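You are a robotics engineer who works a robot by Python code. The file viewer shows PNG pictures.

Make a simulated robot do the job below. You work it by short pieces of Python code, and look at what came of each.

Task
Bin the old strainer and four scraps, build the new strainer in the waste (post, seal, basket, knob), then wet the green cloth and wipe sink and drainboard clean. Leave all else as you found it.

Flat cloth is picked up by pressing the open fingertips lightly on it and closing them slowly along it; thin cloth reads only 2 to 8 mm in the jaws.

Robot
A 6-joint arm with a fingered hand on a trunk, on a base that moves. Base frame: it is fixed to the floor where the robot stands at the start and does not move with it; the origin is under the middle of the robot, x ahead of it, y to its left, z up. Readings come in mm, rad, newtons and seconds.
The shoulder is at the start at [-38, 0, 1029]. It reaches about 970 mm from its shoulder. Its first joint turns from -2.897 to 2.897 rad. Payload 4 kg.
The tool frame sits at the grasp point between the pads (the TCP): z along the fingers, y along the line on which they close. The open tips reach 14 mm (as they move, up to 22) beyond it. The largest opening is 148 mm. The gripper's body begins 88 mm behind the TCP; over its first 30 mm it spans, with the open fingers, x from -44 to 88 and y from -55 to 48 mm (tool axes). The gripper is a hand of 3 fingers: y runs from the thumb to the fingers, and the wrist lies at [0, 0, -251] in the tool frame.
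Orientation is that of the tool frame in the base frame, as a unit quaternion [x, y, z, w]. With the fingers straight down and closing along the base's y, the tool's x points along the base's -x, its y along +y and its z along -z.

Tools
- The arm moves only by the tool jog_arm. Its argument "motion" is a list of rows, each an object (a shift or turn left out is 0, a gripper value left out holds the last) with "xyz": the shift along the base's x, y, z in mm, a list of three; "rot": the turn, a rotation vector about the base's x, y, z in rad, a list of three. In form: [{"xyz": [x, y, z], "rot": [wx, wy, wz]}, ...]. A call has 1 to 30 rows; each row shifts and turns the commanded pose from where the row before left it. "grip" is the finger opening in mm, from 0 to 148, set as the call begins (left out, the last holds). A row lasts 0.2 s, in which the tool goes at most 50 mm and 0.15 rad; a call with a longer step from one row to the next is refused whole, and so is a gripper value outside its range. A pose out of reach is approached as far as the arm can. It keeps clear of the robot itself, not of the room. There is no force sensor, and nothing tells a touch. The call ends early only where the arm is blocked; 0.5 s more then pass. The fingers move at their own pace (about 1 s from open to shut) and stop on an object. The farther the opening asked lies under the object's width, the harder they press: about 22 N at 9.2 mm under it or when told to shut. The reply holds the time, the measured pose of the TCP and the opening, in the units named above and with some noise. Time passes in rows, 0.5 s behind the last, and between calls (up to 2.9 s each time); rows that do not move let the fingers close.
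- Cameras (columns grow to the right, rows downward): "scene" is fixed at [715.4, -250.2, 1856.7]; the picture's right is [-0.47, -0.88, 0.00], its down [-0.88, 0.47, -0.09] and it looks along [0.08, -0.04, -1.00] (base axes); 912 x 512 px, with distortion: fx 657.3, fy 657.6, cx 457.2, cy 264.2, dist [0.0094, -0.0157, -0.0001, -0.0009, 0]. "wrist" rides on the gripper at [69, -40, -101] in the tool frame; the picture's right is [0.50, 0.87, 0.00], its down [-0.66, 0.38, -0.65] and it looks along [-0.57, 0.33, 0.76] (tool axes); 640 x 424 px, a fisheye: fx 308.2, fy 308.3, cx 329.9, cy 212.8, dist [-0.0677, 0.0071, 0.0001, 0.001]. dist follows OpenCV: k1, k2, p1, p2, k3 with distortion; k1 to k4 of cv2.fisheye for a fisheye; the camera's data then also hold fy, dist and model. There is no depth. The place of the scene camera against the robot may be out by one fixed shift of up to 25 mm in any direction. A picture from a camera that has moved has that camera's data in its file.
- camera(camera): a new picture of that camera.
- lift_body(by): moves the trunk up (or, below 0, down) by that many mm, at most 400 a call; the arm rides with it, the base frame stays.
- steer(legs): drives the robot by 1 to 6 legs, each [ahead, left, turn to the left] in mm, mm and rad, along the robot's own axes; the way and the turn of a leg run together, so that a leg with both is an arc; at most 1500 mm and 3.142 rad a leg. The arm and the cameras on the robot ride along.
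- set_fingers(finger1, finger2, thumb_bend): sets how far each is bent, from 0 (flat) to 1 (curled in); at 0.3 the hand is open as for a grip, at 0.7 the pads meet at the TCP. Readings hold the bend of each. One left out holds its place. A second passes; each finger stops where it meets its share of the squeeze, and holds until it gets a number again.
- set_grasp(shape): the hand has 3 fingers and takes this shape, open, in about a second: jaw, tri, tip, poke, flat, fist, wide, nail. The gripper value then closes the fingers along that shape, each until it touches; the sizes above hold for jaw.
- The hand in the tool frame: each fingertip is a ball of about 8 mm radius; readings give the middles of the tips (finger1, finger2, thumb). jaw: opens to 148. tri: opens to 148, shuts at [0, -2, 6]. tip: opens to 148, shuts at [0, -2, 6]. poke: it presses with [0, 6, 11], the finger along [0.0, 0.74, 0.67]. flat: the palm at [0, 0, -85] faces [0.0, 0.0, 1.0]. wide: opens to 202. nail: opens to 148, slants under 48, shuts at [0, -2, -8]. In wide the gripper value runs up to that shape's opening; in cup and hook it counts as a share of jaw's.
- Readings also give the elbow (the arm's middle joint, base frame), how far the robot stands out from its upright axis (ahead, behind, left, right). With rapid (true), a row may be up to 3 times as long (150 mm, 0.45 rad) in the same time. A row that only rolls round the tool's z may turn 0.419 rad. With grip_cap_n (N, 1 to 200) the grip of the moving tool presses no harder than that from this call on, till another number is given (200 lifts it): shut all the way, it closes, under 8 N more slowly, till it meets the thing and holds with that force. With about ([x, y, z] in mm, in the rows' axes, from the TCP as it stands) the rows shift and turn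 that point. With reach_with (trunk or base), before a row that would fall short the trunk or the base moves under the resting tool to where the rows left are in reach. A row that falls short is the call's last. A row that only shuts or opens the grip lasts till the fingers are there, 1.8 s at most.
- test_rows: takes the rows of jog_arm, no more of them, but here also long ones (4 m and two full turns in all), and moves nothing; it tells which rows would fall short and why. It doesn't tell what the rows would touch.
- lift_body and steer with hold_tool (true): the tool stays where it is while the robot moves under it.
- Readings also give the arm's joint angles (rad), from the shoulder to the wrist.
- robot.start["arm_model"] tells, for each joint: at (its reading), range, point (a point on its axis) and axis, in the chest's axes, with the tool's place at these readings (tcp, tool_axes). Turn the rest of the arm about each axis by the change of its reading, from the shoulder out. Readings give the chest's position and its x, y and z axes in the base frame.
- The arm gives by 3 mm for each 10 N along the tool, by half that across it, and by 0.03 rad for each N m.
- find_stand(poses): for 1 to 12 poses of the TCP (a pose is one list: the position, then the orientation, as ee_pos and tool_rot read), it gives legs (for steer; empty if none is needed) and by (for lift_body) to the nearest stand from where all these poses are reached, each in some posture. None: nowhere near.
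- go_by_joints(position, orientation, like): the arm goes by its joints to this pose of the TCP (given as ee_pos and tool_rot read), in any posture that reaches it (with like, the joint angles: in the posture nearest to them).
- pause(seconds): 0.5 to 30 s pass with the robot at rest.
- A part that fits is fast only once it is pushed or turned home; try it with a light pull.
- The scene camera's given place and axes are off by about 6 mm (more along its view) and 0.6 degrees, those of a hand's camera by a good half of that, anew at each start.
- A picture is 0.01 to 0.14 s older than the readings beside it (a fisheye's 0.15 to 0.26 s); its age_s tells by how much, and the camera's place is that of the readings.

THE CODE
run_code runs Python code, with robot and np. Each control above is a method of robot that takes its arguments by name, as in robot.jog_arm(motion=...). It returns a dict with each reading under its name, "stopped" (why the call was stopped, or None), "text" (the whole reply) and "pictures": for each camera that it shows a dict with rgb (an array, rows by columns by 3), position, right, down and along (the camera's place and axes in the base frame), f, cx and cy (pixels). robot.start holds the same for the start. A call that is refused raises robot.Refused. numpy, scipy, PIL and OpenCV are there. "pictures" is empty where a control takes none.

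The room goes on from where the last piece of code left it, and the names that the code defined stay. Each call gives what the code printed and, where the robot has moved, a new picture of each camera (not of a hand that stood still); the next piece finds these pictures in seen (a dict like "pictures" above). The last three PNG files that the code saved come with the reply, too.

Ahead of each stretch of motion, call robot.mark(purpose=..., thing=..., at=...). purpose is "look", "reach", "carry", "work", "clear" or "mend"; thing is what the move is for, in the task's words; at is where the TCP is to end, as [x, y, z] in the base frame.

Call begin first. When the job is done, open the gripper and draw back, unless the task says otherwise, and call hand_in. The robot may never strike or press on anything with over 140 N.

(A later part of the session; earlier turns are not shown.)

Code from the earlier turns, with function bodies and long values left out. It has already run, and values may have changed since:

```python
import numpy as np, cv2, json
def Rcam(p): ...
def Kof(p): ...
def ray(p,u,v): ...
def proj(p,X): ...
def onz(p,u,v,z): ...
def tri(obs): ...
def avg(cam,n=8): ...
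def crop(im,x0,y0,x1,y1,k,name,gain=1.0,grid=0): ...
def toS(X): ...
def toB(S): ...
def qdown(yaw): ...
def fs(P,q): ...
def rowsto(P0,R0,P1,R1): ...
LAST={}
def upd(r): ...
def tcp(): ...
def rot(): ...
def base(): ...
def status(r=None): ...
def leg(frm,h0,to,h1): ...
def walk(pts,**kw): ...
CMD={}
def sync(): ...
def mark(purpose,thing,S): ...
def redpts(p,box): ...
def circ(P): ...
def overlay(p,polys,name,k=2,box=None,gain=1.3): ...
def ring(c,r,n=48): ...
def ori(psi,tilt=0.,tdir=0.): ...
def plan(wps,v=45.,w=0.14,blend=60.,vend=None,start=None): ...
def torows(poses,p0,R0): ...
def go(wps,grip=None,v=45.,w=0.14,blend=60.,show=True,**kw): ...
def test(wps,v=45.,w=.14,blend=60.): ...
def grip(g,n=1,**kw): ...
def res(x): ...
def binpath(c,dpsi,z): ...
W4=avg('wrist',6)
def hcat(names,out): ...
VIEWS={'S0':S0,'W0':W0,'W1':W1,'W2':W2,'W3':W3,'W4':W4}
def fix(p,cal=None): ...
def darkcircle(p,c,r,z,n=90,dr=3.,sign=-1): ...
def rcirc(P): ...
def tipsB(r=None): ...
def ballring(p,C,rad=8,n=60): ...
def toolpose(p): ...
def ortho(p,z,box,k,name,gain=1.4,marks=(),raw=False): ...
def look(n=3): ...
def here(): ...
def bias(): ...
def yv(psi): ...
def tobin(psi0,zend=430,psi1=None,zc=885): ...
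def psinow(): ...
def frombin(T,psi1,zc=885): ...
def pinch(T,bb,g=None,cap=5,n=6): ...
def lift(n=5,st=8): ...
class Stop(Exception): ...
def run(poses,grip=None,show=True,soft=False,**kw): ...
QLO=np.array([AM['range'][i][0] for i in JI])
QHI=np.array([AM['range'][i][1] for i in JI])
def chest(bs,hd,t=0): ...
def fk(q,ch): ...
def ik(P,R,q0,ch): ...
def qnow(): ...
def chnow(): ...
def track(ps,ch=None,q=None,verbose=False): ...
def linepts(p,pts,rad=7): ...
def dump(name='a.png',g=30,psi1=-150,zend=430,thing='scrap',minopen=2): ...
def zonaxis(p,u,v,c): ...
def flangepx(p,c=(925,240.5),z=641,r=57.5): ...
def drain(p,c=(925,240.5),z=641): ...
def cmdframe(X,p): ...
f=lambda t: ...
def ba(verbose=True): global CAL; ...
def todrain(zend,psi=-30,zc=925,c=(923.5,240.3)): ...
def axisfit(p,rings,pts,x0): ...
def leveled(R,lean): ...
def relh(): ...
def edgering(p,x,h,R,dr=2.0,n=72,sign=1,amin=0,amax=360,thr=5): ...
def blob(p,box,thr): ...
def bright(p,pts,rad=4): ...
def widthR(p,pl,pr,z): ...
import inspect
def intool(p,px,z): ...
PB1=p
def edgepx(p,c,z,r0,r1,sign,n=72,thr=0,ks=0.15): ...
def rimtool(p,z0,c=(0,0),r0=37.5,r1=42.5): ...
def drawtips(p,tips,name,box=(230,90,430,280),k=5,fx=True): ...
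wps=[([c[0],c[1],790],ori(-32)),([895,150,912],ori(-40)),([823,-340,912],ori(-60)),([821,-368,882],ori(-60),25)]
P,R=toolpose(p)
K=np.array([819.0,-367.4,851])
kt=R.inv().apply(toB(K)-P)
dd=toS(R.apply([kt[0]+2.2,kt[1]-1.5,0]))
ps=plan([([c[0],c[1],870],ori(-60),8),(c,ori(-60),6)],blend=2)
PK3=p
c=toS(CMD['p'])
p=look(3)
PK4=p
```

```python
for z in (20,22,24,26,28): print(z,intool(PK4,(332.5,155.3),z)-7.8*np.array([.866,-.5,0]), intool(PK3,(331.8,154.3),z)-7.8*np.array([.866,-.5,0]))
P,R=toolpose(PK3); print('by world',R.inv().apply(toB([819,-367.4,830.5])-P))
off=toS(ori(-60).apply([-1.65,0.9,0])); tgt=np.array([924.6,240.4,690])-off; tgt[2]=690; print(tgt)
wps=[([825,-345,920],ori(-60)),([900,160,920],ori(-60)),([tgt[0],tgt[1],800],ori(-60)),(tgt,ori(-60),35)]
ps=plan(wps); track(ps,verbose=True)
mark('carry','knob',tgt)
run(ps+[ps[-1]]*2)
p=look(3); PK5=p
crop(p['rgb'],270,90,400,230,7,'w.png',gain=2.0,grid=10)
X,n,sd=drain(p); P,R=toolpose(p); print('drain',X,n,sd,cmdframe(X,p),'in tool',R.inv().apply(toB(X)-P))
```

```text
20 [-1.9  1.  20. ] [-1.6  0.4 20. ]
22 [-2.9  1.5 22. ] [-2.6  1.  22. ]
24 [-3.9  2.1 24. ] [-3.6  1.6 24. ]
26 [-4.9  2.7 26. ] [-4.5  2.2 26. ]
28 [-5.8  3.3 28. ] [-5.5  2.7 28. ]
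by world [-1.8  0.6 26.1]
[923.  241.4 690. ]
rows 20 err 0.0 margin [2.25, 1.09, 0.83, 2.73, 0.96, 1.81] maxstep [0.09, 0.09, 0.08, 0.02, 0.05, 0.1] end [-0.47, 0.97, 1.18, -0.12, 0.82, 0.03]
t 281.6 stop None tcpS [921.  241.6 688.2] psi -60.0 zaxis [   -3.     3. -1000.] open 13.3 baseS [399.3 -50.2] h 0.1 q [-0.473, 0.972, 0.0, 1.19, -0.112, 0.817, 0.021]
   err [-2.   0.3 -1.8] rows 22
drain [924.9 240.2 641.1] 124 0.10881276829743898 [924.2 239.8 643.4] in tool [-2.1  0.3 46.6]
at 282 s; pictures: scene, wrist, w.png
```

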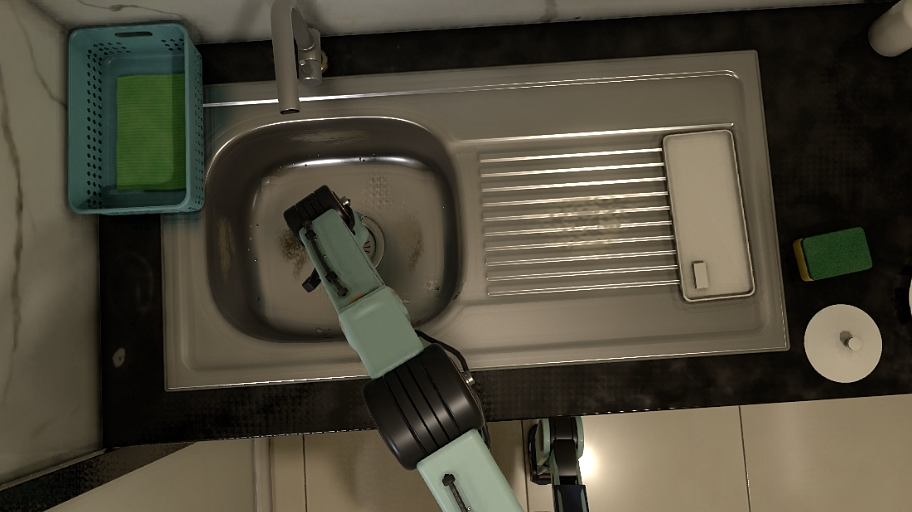

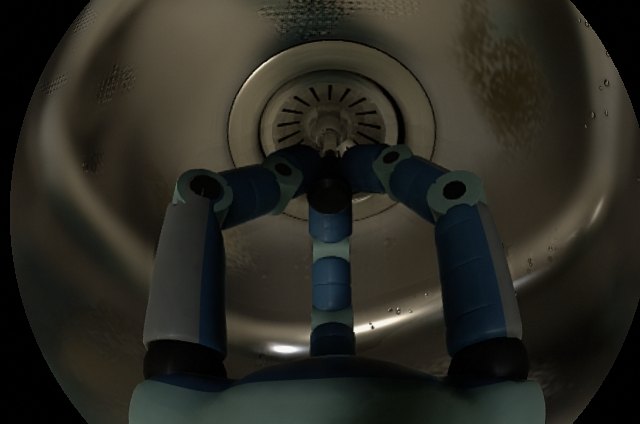

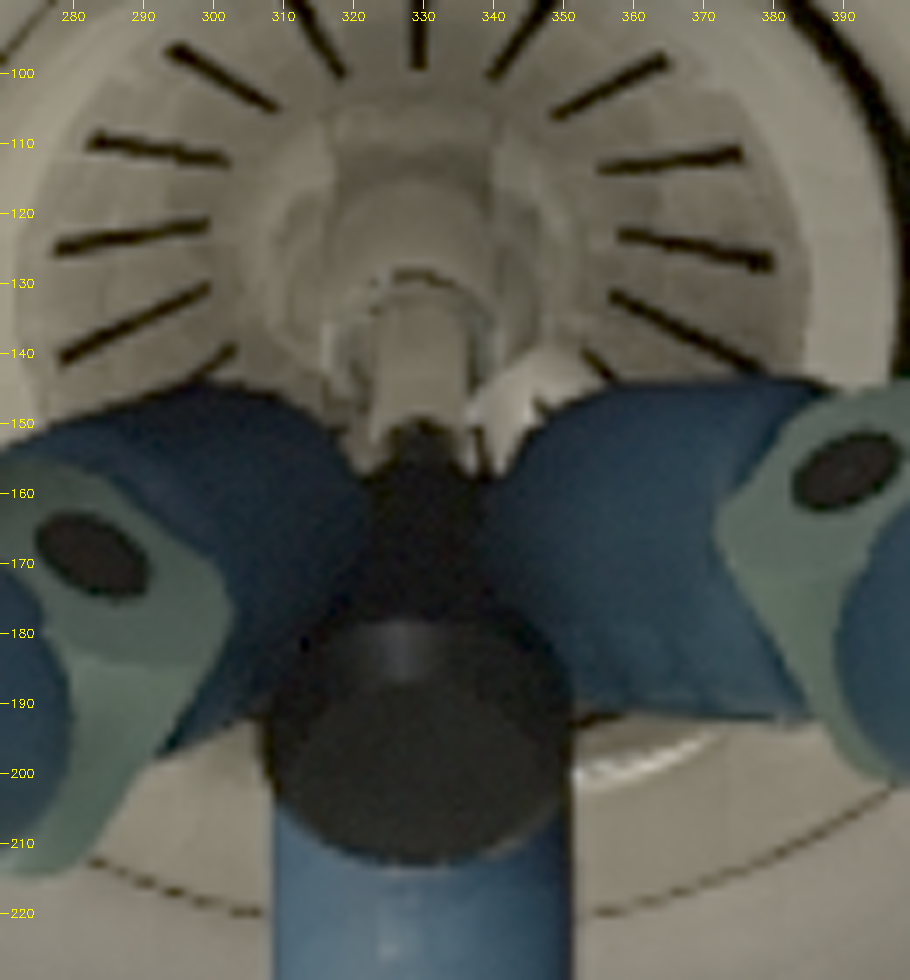

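```python
c=toS(CMD['p'])
mark('carry','knob',[c[0],c[1],669.5])
ps=plan([([c[0],c[1],680],ori(-60),6),([c[0],c[1],669.5],ori(-60),3.5)],blend=1)
run(ps+[ps[-1]]*2)
print(LAST['fingertips'])
p=look(4); PK6=p
crop(p['rgb'],270,100,400,240,7,'w.png',gain=2.2,grid=10)
X,n,sd=drain(p); P,R=toolpose(p); print('drain',X,n,sd,cmdframe(X,p),'in tool',R.inv().apply(toB(X)-P))
```

```text
t 283.3 stop None tcpS [922.6 240.5 668.3] psi -60.0 zaxis [   -3.     3. -1000.] open 12.3 baseS [399.3 -50.2] h 0.1 q [-0.468, 1.011, 0.0, 1.175, -0.113, 0.792, 0.019]
   err [-0.4 -0.9 -1.2] rows 8
[[10.7, 5.2, 5.4], [-9.6, 5.1, 4.0], [-0.1, -13.4, 4.8]]
drain [924.1 241.1 641.9] 134 0.11826066631712111 [924.4 240.8 643. ] in tool [-1.3  0.9 26.4]
at 283 s; pictures: scene, wrist, w.png
```

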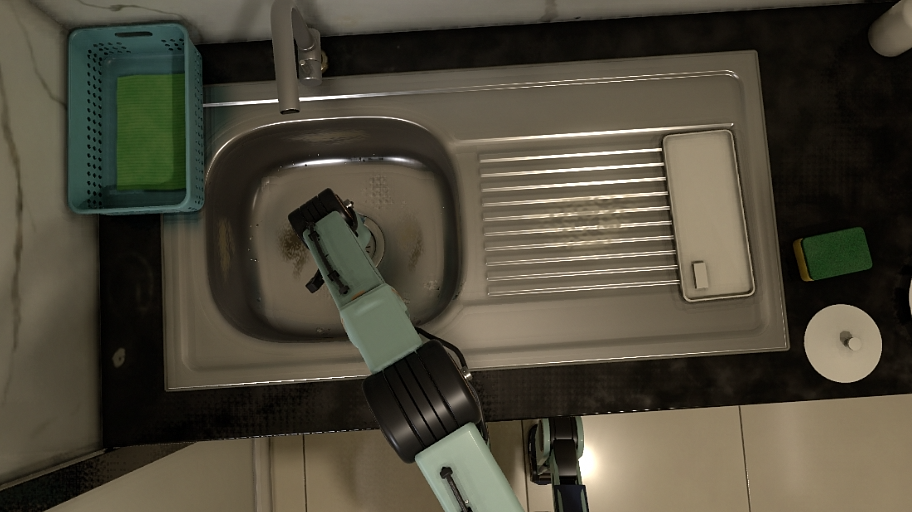

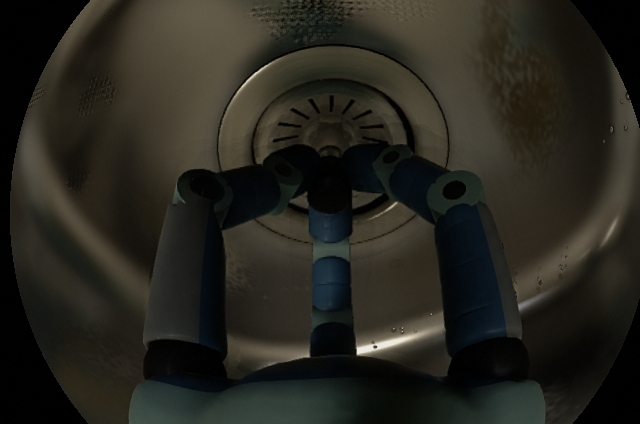

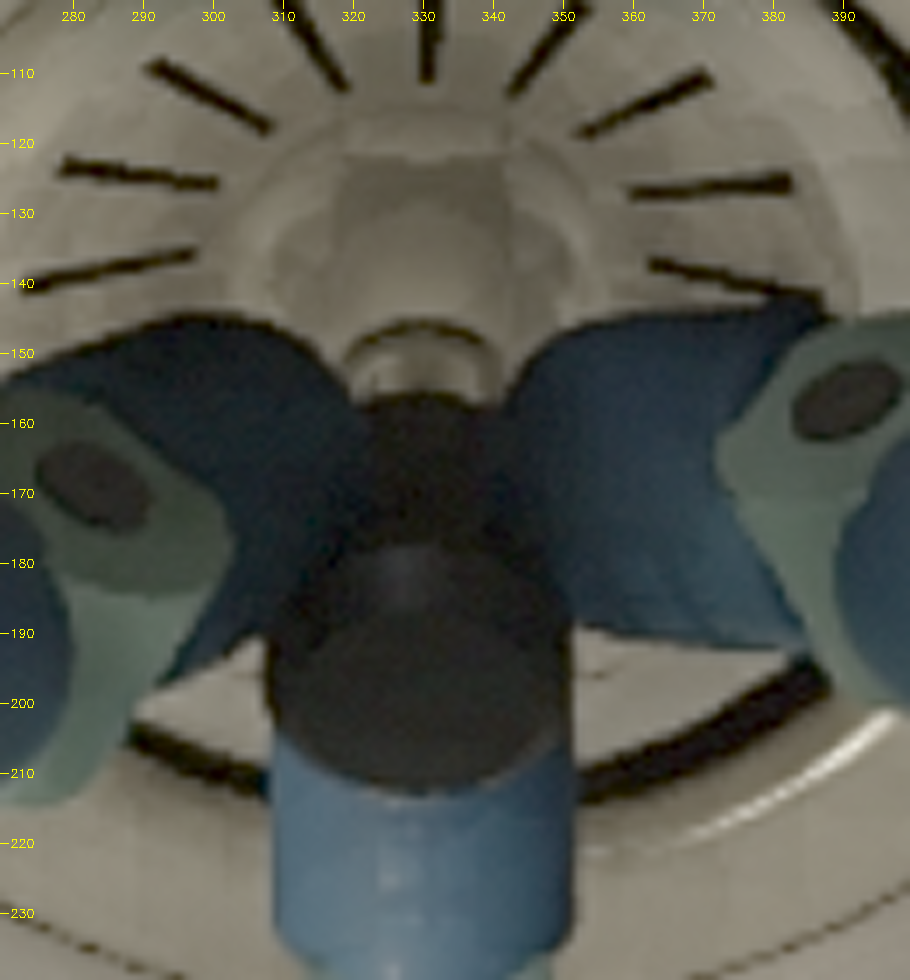

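```python
c=toS(CMD['p'])
mark('work','knob',[c[0],c[1],658])
ps=plan([([c[0],c[1],658],ori(-60),3)],blend=1)
run(ps+[ps[-1]]*2,grip=0,grip_cap_n=22)
print(LAST['fingertips'])
p=look(4); PK7=p
crop(p['rgb'],270,100,400,240,7,'w.png',gain=2.2,grid=10)
X,n,sd=drain(p); P,R=toolpose(p); print('drain',X,n,sd,cmdframe(X,p),'in tool',R.inv().apply(toB(X)-P))
```

```text
t 284.8 stop None tcpS [922.1 241.5 660.1] psi -60.0 zaxis [   -1.     3. -1000.] open 12.4 baseS [399.3 -50.2] h 0.1 q [-0.468, 1.031, 0.0, 1.159, -0.115, 0.787, 0.019]
   err [-0.9  0.1  2.1] rows 7
[[10.0, 5.0, 4.6], [-9.6, 5.1, 4.0], [-0.1, -13.4, 4.8]]
drain [923.3 240.6 641.9] 134 0.11829356763222768 [924.  240.  639.9] in tool [-1.8  0.1 18.1]
at 285 s; pictures: scene, wrist, w.png
```

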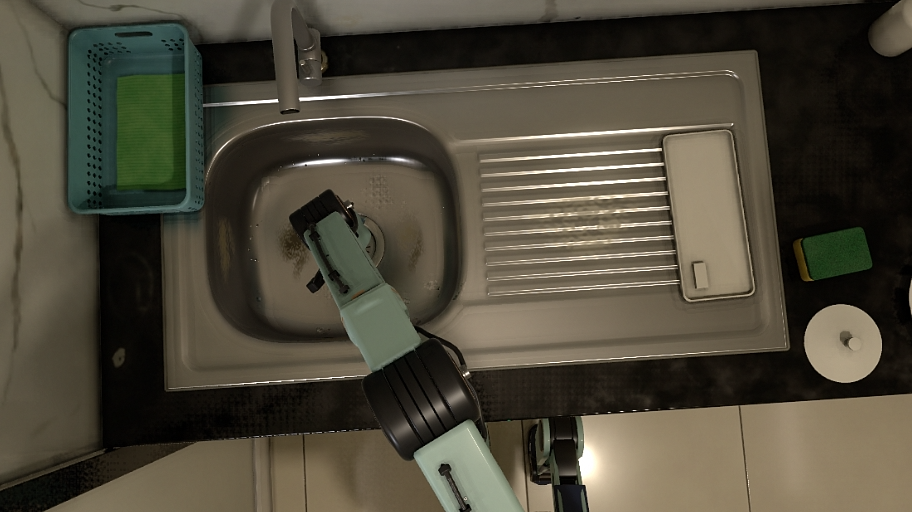

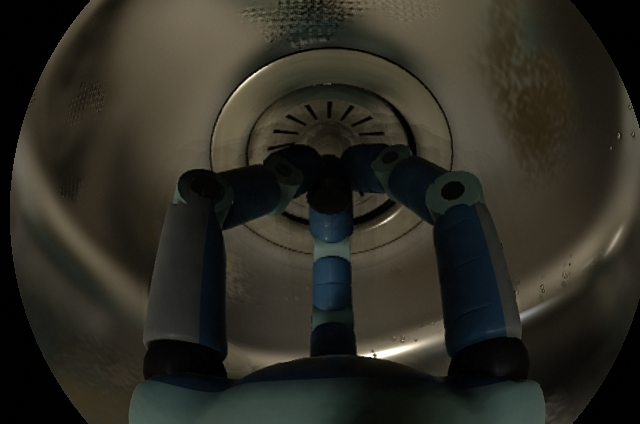

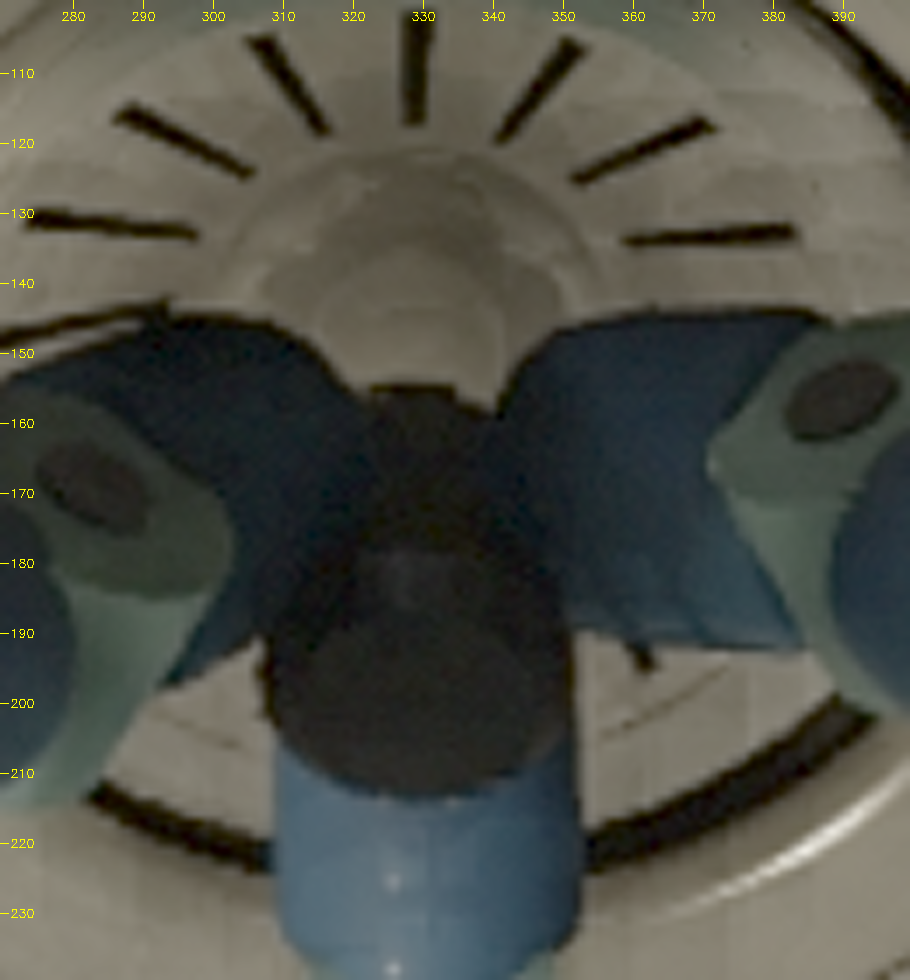

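```python
c=toS(CMD['p'])
mark('work','knob',[c[0],c[1],652])
ps=plan([([c[0],c[1],652],ori(-60),2)],blend=1)
run(ps+[ps[-1]]*2,grip=0,grip_cap_n=30)
print(LAST['fingertips'])
p=look(4); PK8=p
crop(p['rgb'],270,100,400,240,7,'w.png',gain=2.2,grid=10)
X,n,sd=drain(p); P,R=toolpose(p); print('drain',X,n,sd,cmdframe(X,p),'in tool',R.inv().apply(toB(X)-P))
```

```text
t 286.1 stop None tcpS [922.5 240.8 658.7] psi -60.1 zaxis [    1.     4. -1000.] open 13.3 baseS [399.3 -50.2] h 0.1 q [-0.468, 1.037, 0.0, 1.154, -0.113, 0.787, 0.019]
   err [-0.5 -0.6  6.7] rows 6
[[10.0, 5.0, 4.6], [-10.2, 4.1, 4.9], [-0.1, -13.4, 4.8]]
drain [923.6 239.6 641.5] 136 0.1253867689452567 [923.6 240.1 635.1] in tool [-1.4 -0.1 16.9]
at 286 s; pictures: scene, wrist, w.png
```

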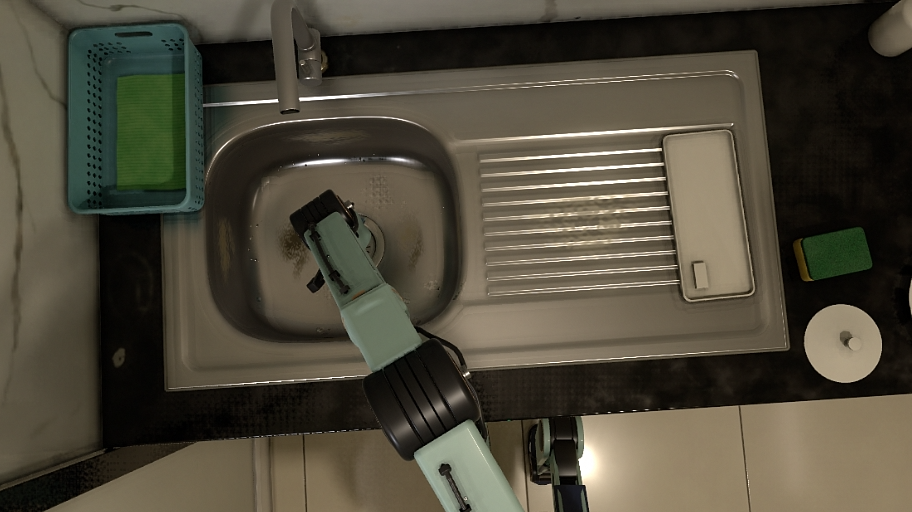

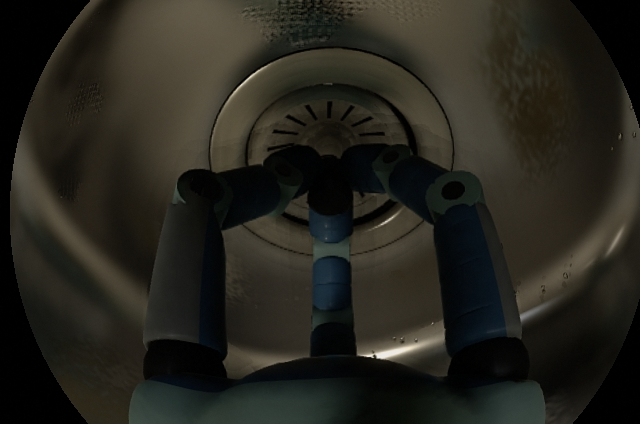

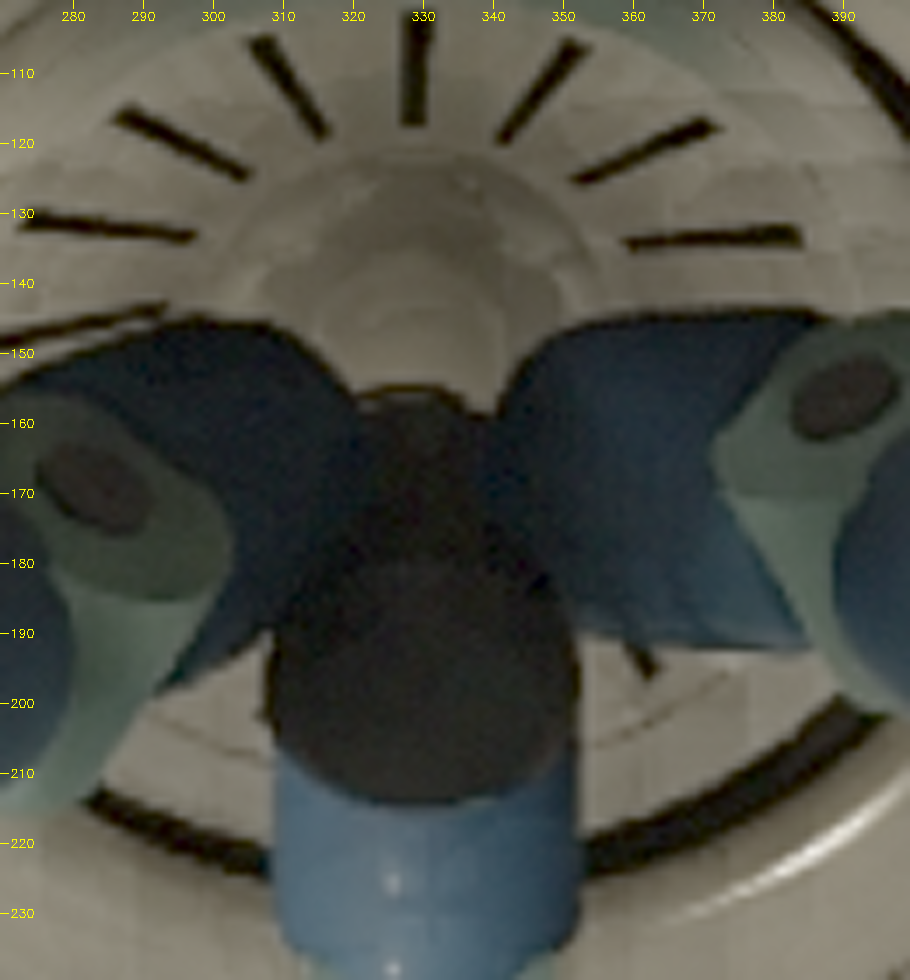

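```python
c=toS(CMD['p'])
mark('work','knob',[c[0],c[1],669.5])
ps=plan([([c[0],c[1],669.5],ori(-60),5)],blend=1)
run(ps+[ps[-1]]*2,grip=0,grip_cap_n=20)
print(LAST['fingertips'])
p=look(4); PK9=p
crop(p['rgb'],230,60,430,260,5,'w.png',gain=2.2,grid=10)
X,n,sd=drain(p); P,R=toolpose(p); print('drain',X,n,sd,cmdframe(X,p),'in tool',R.inv().apply(toB(X)-P))
crop(PK8['rgb'],230,60,430,260,5,'w0.png',gain=2.2,grid=10)
```

```text
t 287.6 stop None tcpS [922.4 240.  668.8] psi -59.9 zaxis [   -3.     3. -1000.] open 13.0 baseS [399.3 -50.2] h 0.1 q [-0.468, 1.011, 0.0, 1.173, -0.113, 0.796, 0.017]
   err [-0.6 -1.4 -0.7] rows 7
[[10.4, 3.8, 4.6], [-10.3, 4.3, 5.0], [-0.1, -13.4, 4.8]]
drain [924.2 239.9 642.9] 132 0.11954421052502266 [923.6 240.9 643.2] in tool [-0.8  0.3 26.3]
at 288 s; pictures: scene, wrist, w.png, w0.png
```

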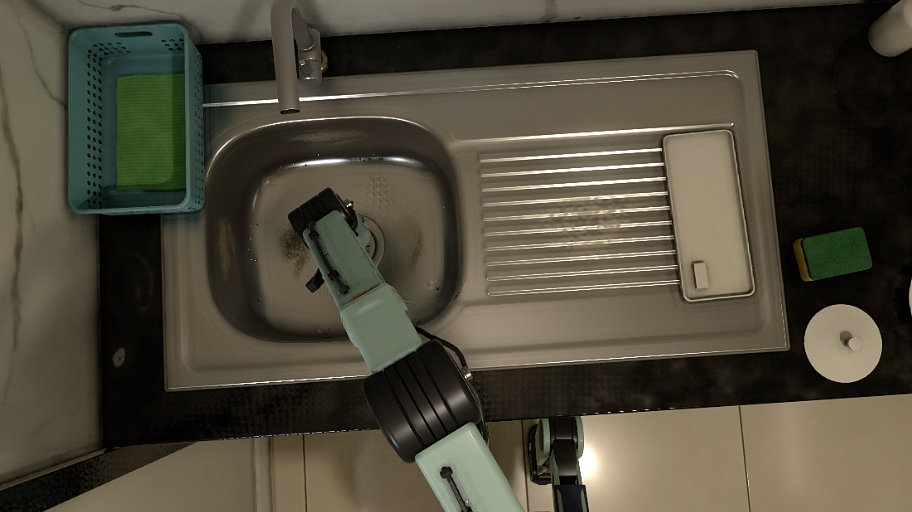

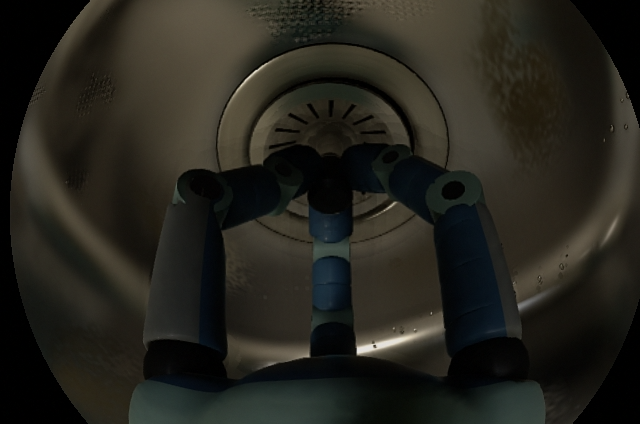

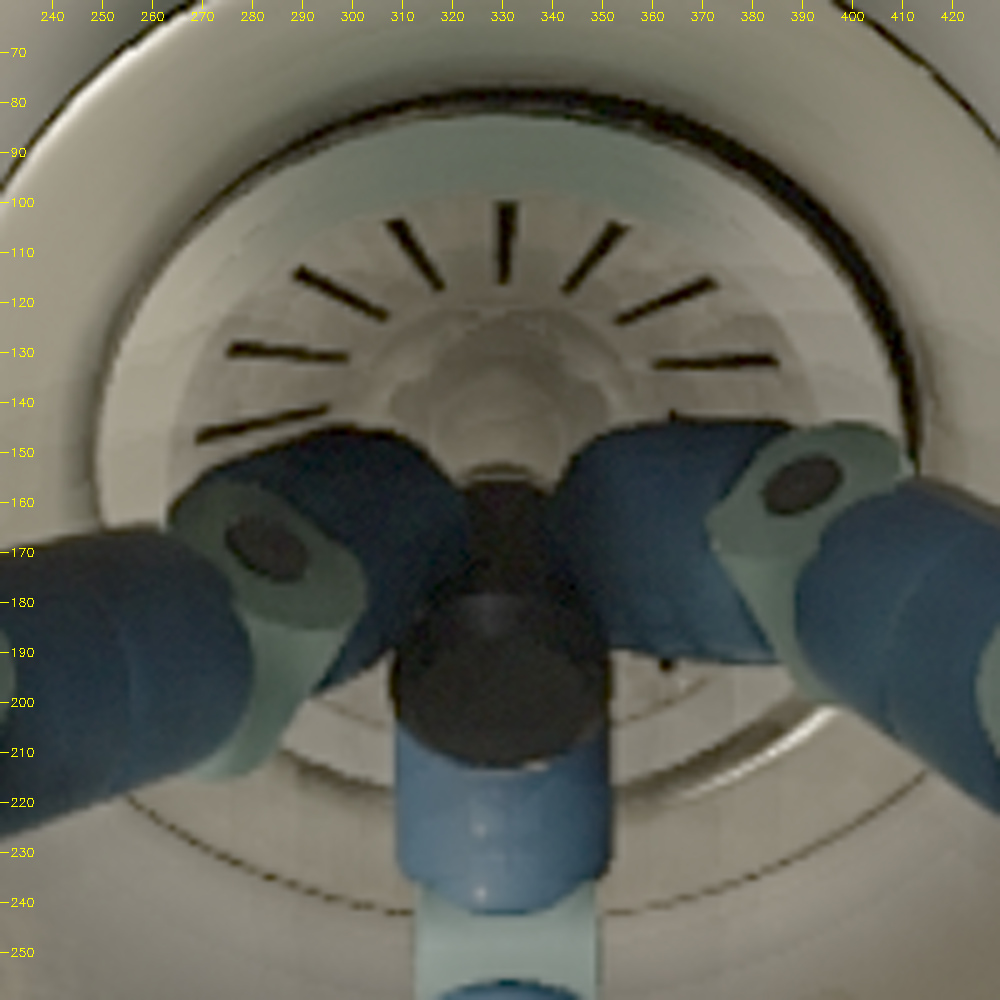

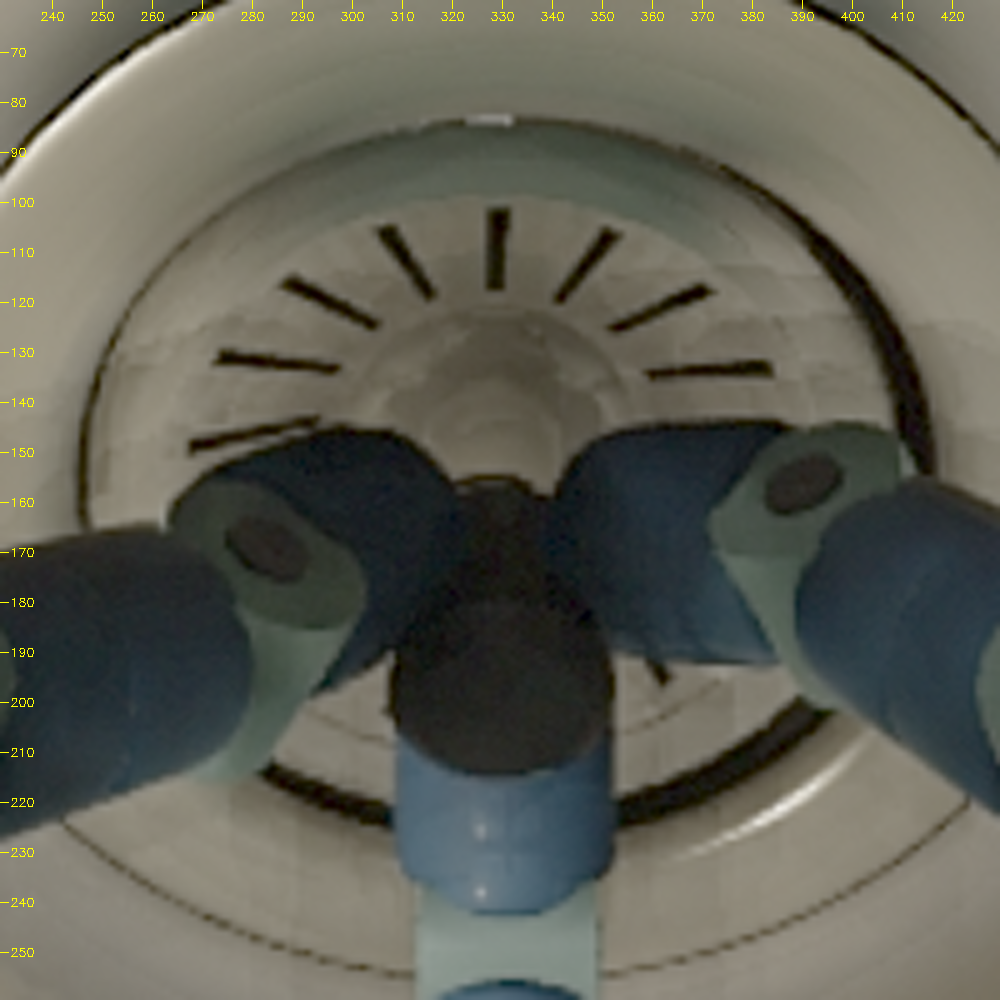

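```python
c=toS(CMD['p'])+[0.3,0.2,0]
mark('carry','new strainer',[c[0],c[1],658.5])
ps=plan([([c[0],c[1],658.5],ori(-60),5)],blend=1)
run(ps+[ps[-1]]*1)
mark('clear','knob',[c[0],c[1],720])
grip(36,n=3,grip_cap_n=200)
ps=plan([([c[0],c[1],720],ori(-60),25)])
run(ps+[ps[-1]]*1)
p=look(4); PK10=p
crop(p['rgb'],230,20,430,200,5,'w.png',gain=2.0,grid=10)
X,n,sd=drain(p); print('drain',X,n,sd)
px=edgepx(p,X[:2],X[2]-10,37,42.5,0,thr=.5,n=120)
F=fix(p);o=toS(F['position']); cc,rr,sd=rcirc(toS([onz(F,*q,X[2]-10) for q in px])); Xb=o+(np.r_[cc,X[2]-10]-o)*40/rr
print(Xb-X,rr,sd)
s=avg('scene',8); crop(s['rgb'],50,0,350,240,4,'s.png',gain=1.4,grid=20)
```

```text
t 288.5 stop None tcpS [922.7 240.5 659.3] psi -59.9 zaxis [   -1.     4. -1000.] open 13.0 baseS [399.3 -50.2] h 0.1 q [-0.466, 1.031, 0.0, 1.159, -0.115, 0.787, 0.019]
   err [-0.6 -1.   0.8] rows 4
open 38.4 [[22.9, 13.4, 5.0], [-22.8, 12.9, 6.5], [-0.4, -26.1, 6.3]] [0.6, 0.6, 0.6] None
t 290.9 stop None tcpS [920.2 241.3 720.1] psi -59.9 zaxis [   -1.     4. -1000.] open 38.4 baseS [399.3 -50.2] h 0.1 q [-0.478, 0.915, 0.0, 1.211, -0.11, 0.852, 0.021]
   err [-3.1 -0.3  0.1] rows 4
drain [922.  239.4 647.3] 136 0.21196660067957018
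[ -0.3  -1.2 -10.9] 39.80006792013309 0.3236357319793838
at 291 s; pictures: scene, wrist, w.png, s.png
```

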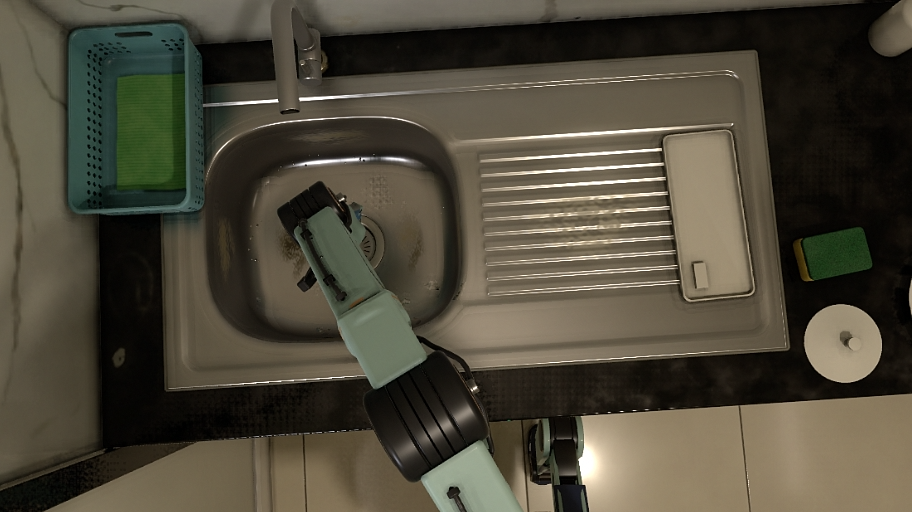

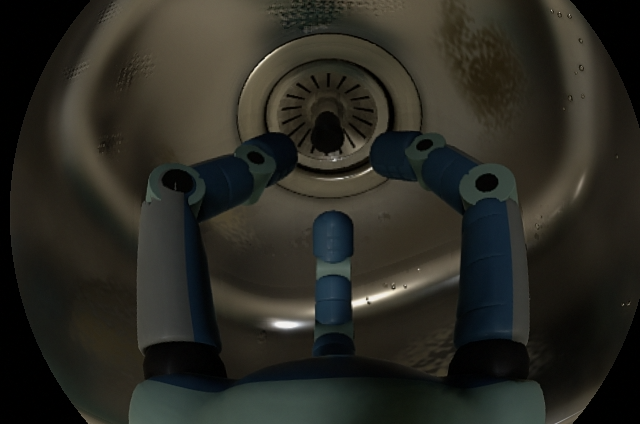

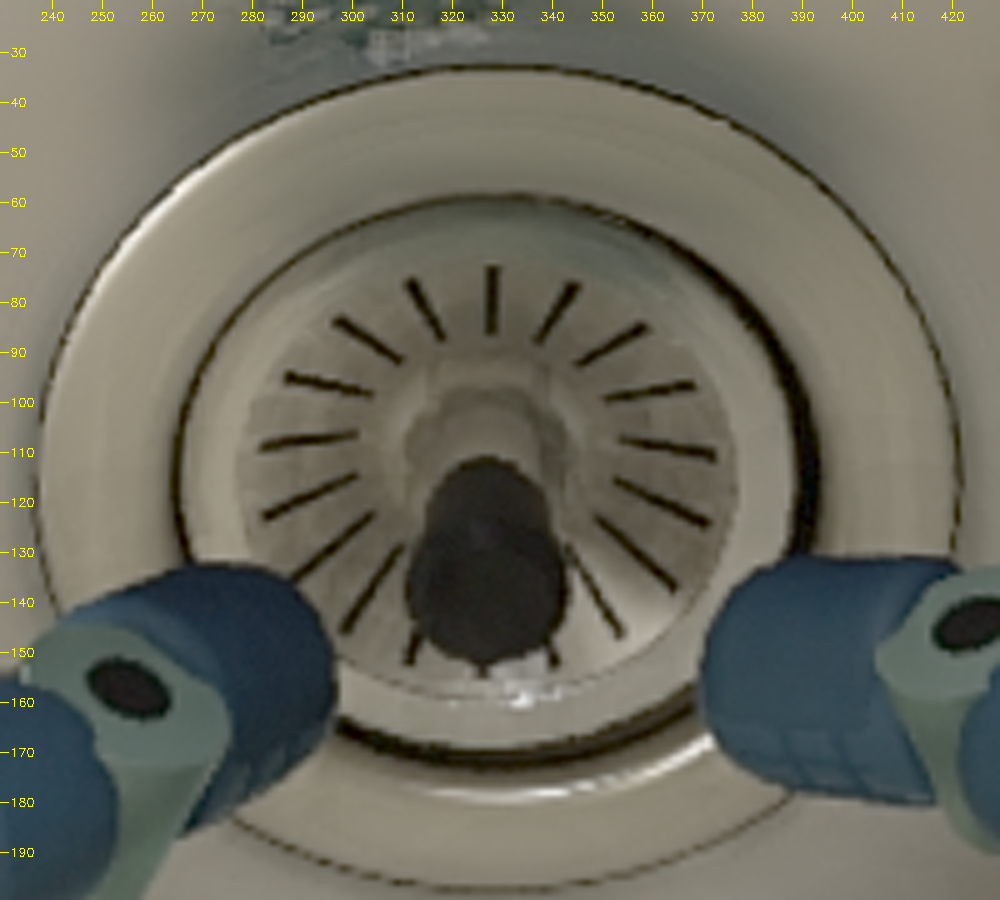

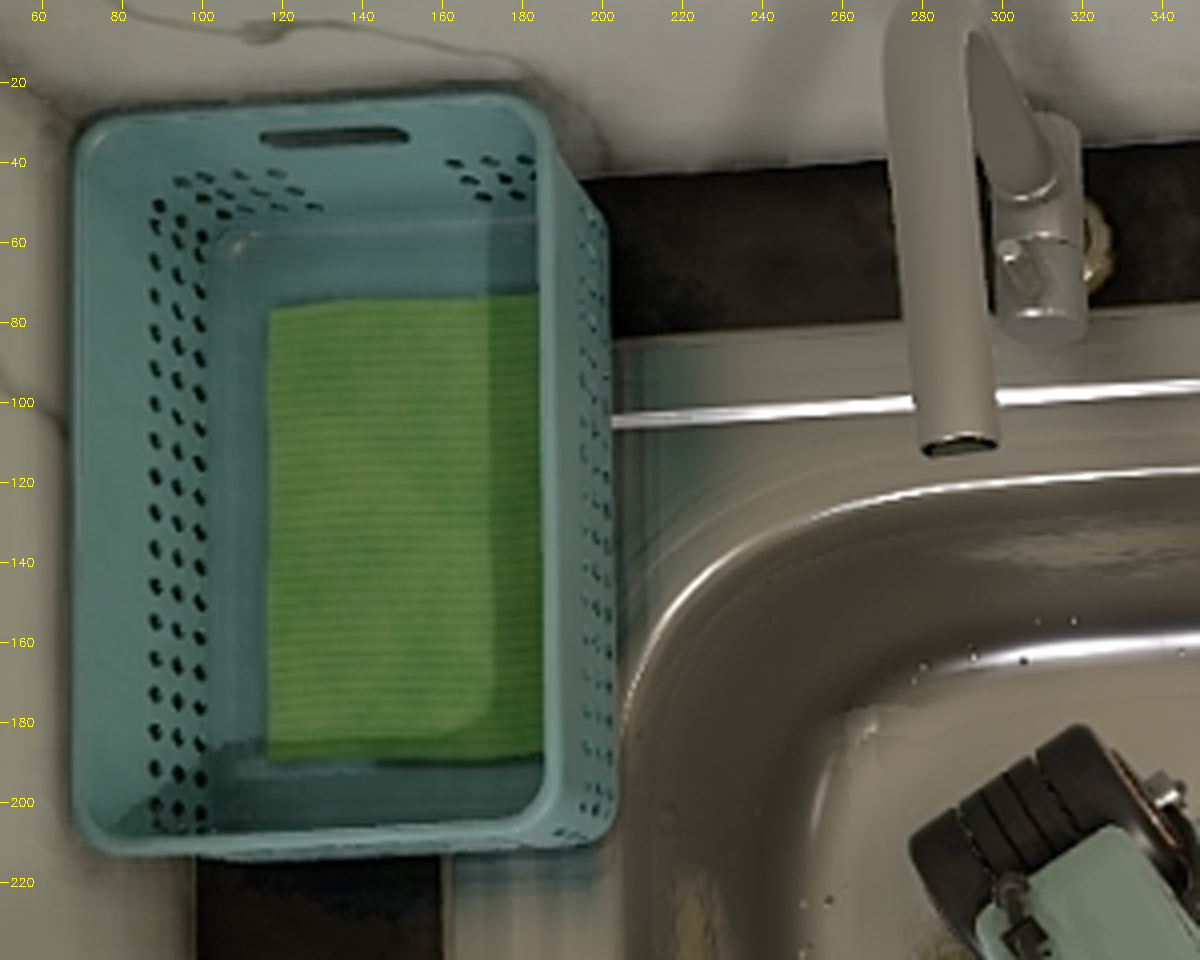

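```python
S4=s; F=fix(s); print('scene cam',toS(F['position']))
for nm,px,zs in [('cloth TL',(116.5,77),(840,850)),('cloth BL',(116.5,189),(840,850)),('cloth top r',(184,73),(840,850)),('cloth bot r',(185,189.5),(840,850)),
  ('rim L top',(68,45),(940,970)),('rim L bot',(68,198),(940,970)),('rim R top',(186.5,40),(940,970)),('rim R bot',(188,195),(940,970)),('rim back',(130,26),(940,970)),('rim front',(130,211),(940,970)),
  ('floor L',(104,120),(838,)),('floor back',(150,56),(838,)),('base R',(203,120),(838,860)),('base front',(150,214),(838,860))]:
    print(nm,[toS(onz(F,*px,z)).tolist() and np.round(toS(onz(F,*px,z))).tolist() for z in zs])
pics={k:v for k,v in globals().items() if isinstance(v,dict) and 'rgb' in v and v.get('model')=='fisheye'}
for k,v in VIEWS.items() if isinstance(VIEWS,dict) else enumerate(VIEWS):
    if v.get('model')=='fisheye': pics['V%s'%k]=v
for k,v in pics.items():
    uv=proj(fix(v),toB([1090,520,900]))[0]
    if 30<uv[0]<610 and 0<uv[1]<380: print(k,np.round(uv),toS(v['position']))
```

```text
scene cam [ 768.5   67.9 1840.3]
cloth TL [[1186.0, 564.0, 840.0], [1182.0, 559.0, 850.0]]
cloth BL [[1009.0, 567.0, 840.0], [1007.0, 562.0, 850.0]]
cloth top r [[1186.0, 459.0, 840.0], [1182.0, 455.0, 850.0]]
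cloth bot r [[1002.0, 463.0, 840.0], [999.0, 459.0, 850.0]]
rim L top [[1195.0, 581.0, 940.0], [1181.0, 564.0, 970.0]]
rim L bot [[977.0, 584.0, 940.0], [970.0, 567.0, 970.0]]
rim R top [[1192.0, 415.0, 940.0], [1178.0, 403.0, 970.0]]
rim R bot [[970.0, 420.0, 940.0], [964.0, 408.0, 970.0]]
rim back [[1218.0, 494.0, 940.0], [1203.0, 480.0, 970.0]]
rim front [[953.0, 500.0, 940.0], [947.0, 485.0, 970.0]]
floor L [[1120.0, 585.0, 838.0]]
floor back [[1218.0, 512.0, 838.0]]
base R [[1110.0, 433.0, 838.0], [1102.0, 425.0, 860.0]]
base front [[968.0, 518.0, 838.0], [963.0, 508.0, 860.0]]
W4 [546. 251.] [ 705.3  170.4 1006. ]
WL [585. 366.] [ 735.9 -329.7  996. ]
VW4 [546. 251.] [ 705.3  170.4 1006. ]
VWL [585. 366.] [ 735.9 -329.7  996. ]
at 291 s; pictures: none, as the robot has not moved
```

```python
print(LAST['text'])
def pose(S,R): return [float(x) for x in toB(S)]+[float(x) for x in R.as_quat()]
for S_ in ([1090,509,850],[1060,505,850]):
    r=robot.find_stand(poses=[pose(S_,ori(-30))]); print(S_,r['text'])
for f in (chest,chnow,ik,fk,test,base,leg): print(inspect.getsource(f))
```

```text
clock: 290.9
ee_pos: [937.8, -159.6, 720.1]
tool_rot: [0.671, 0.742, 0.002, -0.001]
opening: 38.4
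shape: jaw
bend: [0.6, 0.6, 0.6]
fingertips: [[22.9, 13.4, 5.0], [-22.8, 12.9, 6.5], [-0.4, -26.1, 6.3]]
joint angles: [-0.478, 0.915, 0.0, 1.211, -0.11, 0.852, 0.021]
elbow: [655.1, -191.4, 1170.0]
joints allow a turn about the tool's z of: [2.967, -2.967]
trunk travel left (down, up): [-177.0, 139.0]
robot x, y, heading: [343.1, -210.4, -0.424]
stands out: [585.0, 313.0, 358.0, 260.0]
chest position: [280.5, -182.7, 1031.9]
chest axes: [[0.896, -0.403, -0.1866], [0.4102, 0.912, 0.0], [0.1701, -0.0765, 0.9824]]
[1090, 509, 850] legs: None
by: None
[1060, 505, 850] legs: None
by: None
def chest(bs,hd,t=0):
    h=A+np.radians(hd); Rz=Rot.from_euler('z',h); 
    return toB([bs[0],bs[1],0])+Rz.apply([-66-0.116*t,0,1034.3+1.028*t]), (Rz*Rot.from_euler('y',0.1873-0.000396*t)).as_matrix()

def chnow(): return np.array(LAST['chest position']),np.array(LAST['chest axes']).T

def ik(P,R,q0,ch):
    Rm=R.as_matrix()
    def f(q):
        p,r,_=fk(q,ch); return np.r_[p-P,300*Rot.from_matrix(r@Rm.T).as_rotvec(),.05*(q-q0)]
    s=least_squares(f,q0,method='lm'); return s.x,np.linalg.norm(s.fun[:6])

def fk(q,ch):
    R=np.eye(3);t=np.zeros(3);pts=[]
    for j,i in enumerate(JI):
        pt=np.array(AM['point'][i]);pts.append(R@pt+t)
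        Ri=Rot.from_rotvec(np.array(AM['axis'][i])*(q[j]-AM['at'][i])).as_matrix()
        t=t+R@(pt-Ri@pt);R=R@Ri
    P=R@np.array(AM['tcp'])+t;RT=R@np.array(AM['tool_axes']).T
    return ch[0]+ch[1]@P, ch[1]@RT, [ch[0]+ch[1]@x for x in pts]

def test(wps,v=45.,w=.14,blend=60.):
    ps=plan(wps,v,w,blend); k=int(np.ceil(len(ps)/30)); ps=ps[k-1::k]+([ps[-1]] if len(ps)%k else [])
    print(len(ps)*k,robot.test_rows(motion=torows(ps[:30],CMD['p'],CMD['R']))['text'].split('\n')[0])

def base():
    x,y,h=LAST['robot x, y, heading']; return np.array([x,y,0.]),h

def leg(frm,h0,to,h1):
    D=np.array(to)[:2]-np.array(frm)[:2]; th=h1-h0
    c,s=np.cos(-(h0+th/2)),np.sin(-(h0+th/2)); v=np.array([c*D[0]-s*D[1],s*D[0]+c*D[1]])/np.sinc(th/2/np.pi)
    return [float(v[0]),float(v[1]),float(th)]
at 291 s; pictures: scene, wrist
```

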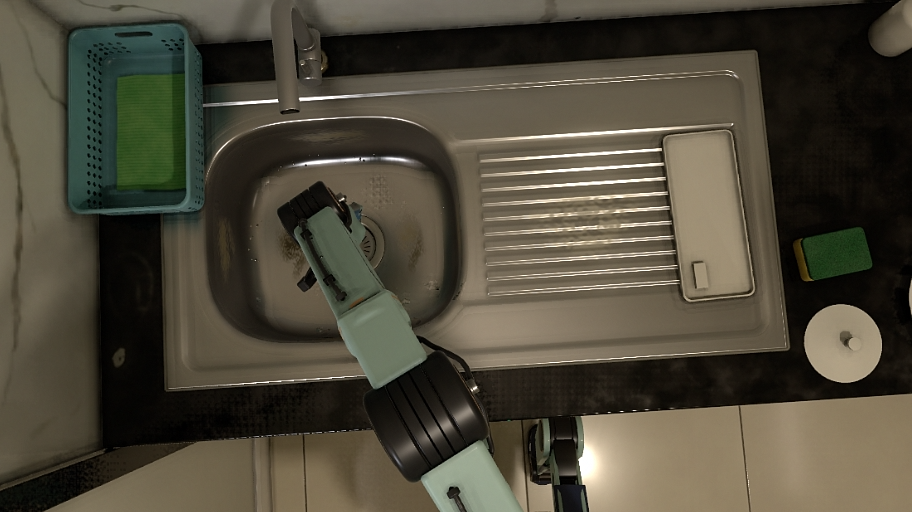

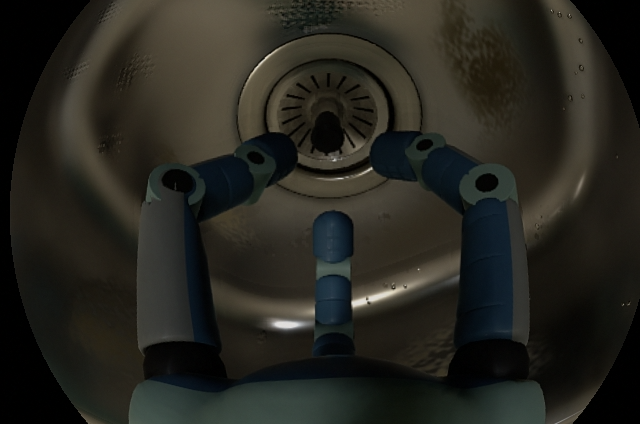

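```python
print({k:v for k,v in robot.start.items() if k in ('stands out','trunk travel left (down, up)','chest position','ee_pos','elbow')})
print(QLO,QHI)
def reach(S_,R,bs,hd,t,q0=None):
    ch=chest(bs,hd,t); q0=np.array([-0.3,1.,.6,0,1.3,-.5]) if q0 is None else q0
    q,e=ik(toB(S_),R,q0,ch); return q,e
for bs,hd in (((400,285),0),((400,285),-20),((420,285),0)):
  for t in (0,40):
    for d in (1040,1060,1090):
        out=[]
        for tl in (0,3,6,9,12,15,18):
            az=np.degrees(np.arctan2(507-bs[1],d-bs[0]+38))
            q,e=reach([d,507,850],ori(-30,tl,az),bs,hd,t)
            out.append('%d:%s'%(tl,('%.2f'%q[2]) if e<1 else 'x%.0f'%e))
        print(bs,hd,t,d,out)
```

```text
{'ee_pos': [262.7, -310.4, 1043.3], 'elbow': [62.7, -41.2, 1388.6], 'trunk travel left (down, up)': [-179.0, 138.0], 'stands out': [346.0, 312.0, 350.0, 400.0], 'chest position': [-67.8, -0.7, 1034.4]}
[-2.9 -1.5  0.  -2.9 -2.  -3. ] [2.9 2.1 2.6 2.9 2.  3. ]
(400, 285) 0 0 1040 ['0:0.51', '3:0.70', '6:0.83', '9:0.94', '12:1.04', '15:1.12', '18:1.20']
(400, 285) 0 0 1060 ['0:x8', '3:0.38', '6:0.63', '9:0.78', '12:0.89', '15:0.99', '18:1.08']
(400, 285) 0 0 1090 ['0:x30', '3:x20', '6:x10', '9:0.26', '12:0.60', '15:0.75', '18:0.87']
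(400, 285) 0 40 1040 ['0:0.49', '3:0.68', '6:0.82', '9:0.93', '12:1.03', '15:1.11', '18:1.19']
(400, 285) 0 40 1060 ['0:x9', '3:0.32', '6:0.61', '9:0.76', '12:0.88', '15:0.98', '18:1.07']
(400, 285) 0 40 1090 ['0:x31', '3:x21', '6:x11', '9:x1', '12:0.57', '15:0.73', '18:0.86']
(400, 285) -20 0 1040 ['0:0.61', '3:0.76', '6:0.88', '9:0.99', '12:1.08', '15:1.16', '18:1.23']
(400, 285) -20 0 1060 ['0:x4', '3:0.51', '6:0.70', '9:0.83', '12:0.94', '15:1.04', '18:1.12']
(400, 285) -20 0 1090 ['0:x26', '3:x16', '6:x6', '9:0.47', '12:0.67', '15:0.81', '18:0.92']
(400, 285) -20 40 1040 ['0:0.60', '3:0.76', '6:0.88', '9:0.98', '12:1.07', '15:1.15', '18:1.23']
(400, 285) -20 40 1060 ['0:x4', '3:0.50', '6:0.69', '9:0.82', '12:0.93', '15:1.03', '18:1.11']
(400, 285) -20 40 1090 ['0:x26', '3:x16', '6:x6', '9:0.45', '12:0.66', '15:0.80', '18:0.91']
(420, 285) 0 0 1040 ['0:0.76', '3:0.88', '6:0.98', '9:1.08', '12:1.16', '15:1.23', '18:1.31']
(420, 285) 0 0 1060 ['0:0.51', '3:0.70', '6:0.83', '9:0.94', '12:1.04', '15:1.12', '18:1.20']
(420, 285) 0 0 1090 ['0:x15', '3:x5', '6:0.47', '9:0.67', '12:0.81', '15:0.92', '18:1.02']
(420, 285) 0 40 1040 ['0:0.75', '3:0.87', '6:0.98', '9:1.07', '12:1.15', '15:1.23', '18:1.30']
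(420, 285) 0 40 1060 ['0:0.49', '3:0.68', '6:0.82', '9:0.93', '12:1.03', '15:1.11', '18:1.19']
(420, 285) 0 40 1090 ['0:x17', '3:x6', '6:0.44', '9:0.65', '12:0.80', '15:0.91', '18:1.01']
at 291 s; pictures: none, as the robot has not moved
```

```python
def jointpos(p,px,off=11):
    F=fix(p);P,R=toolpose(p); o=R.inv().apply(F['position']-P); d=R.inv().apply(ray(F,*px))
    u=np.array([.866,.5,0]); n=np.array([.5,-.866,0]); t=(off-o@n)/(d@n); X=o+d*t; return np.round([X@u,X[2]],1)
print('148',jointpos(PB1,(529,180)),jointpos(PB1,(498,120)),jointpos(PB1,(494,360),14))
print('38',jointpos(PK10,(486,183)),jointpos(PK10,(424,144)))
print('11',jointpos(PK4,(455,190)),jointpos(PK4,(392.7,157.8)))
W=W4; crop(W['rgb'],400,130,640,360,4,'w.png',gain=1.6,grid=20)
```

```text
148 [ 62.5 -48.5] [ 68.4 -17.9] [ 38.1 -87.4]
38 [ 51.6 -42.9] [ 41.1 -13.4]
11 [ 43.  -40.5] [ 29.3 -13.3]
at 291 s; pictures: w.png
```

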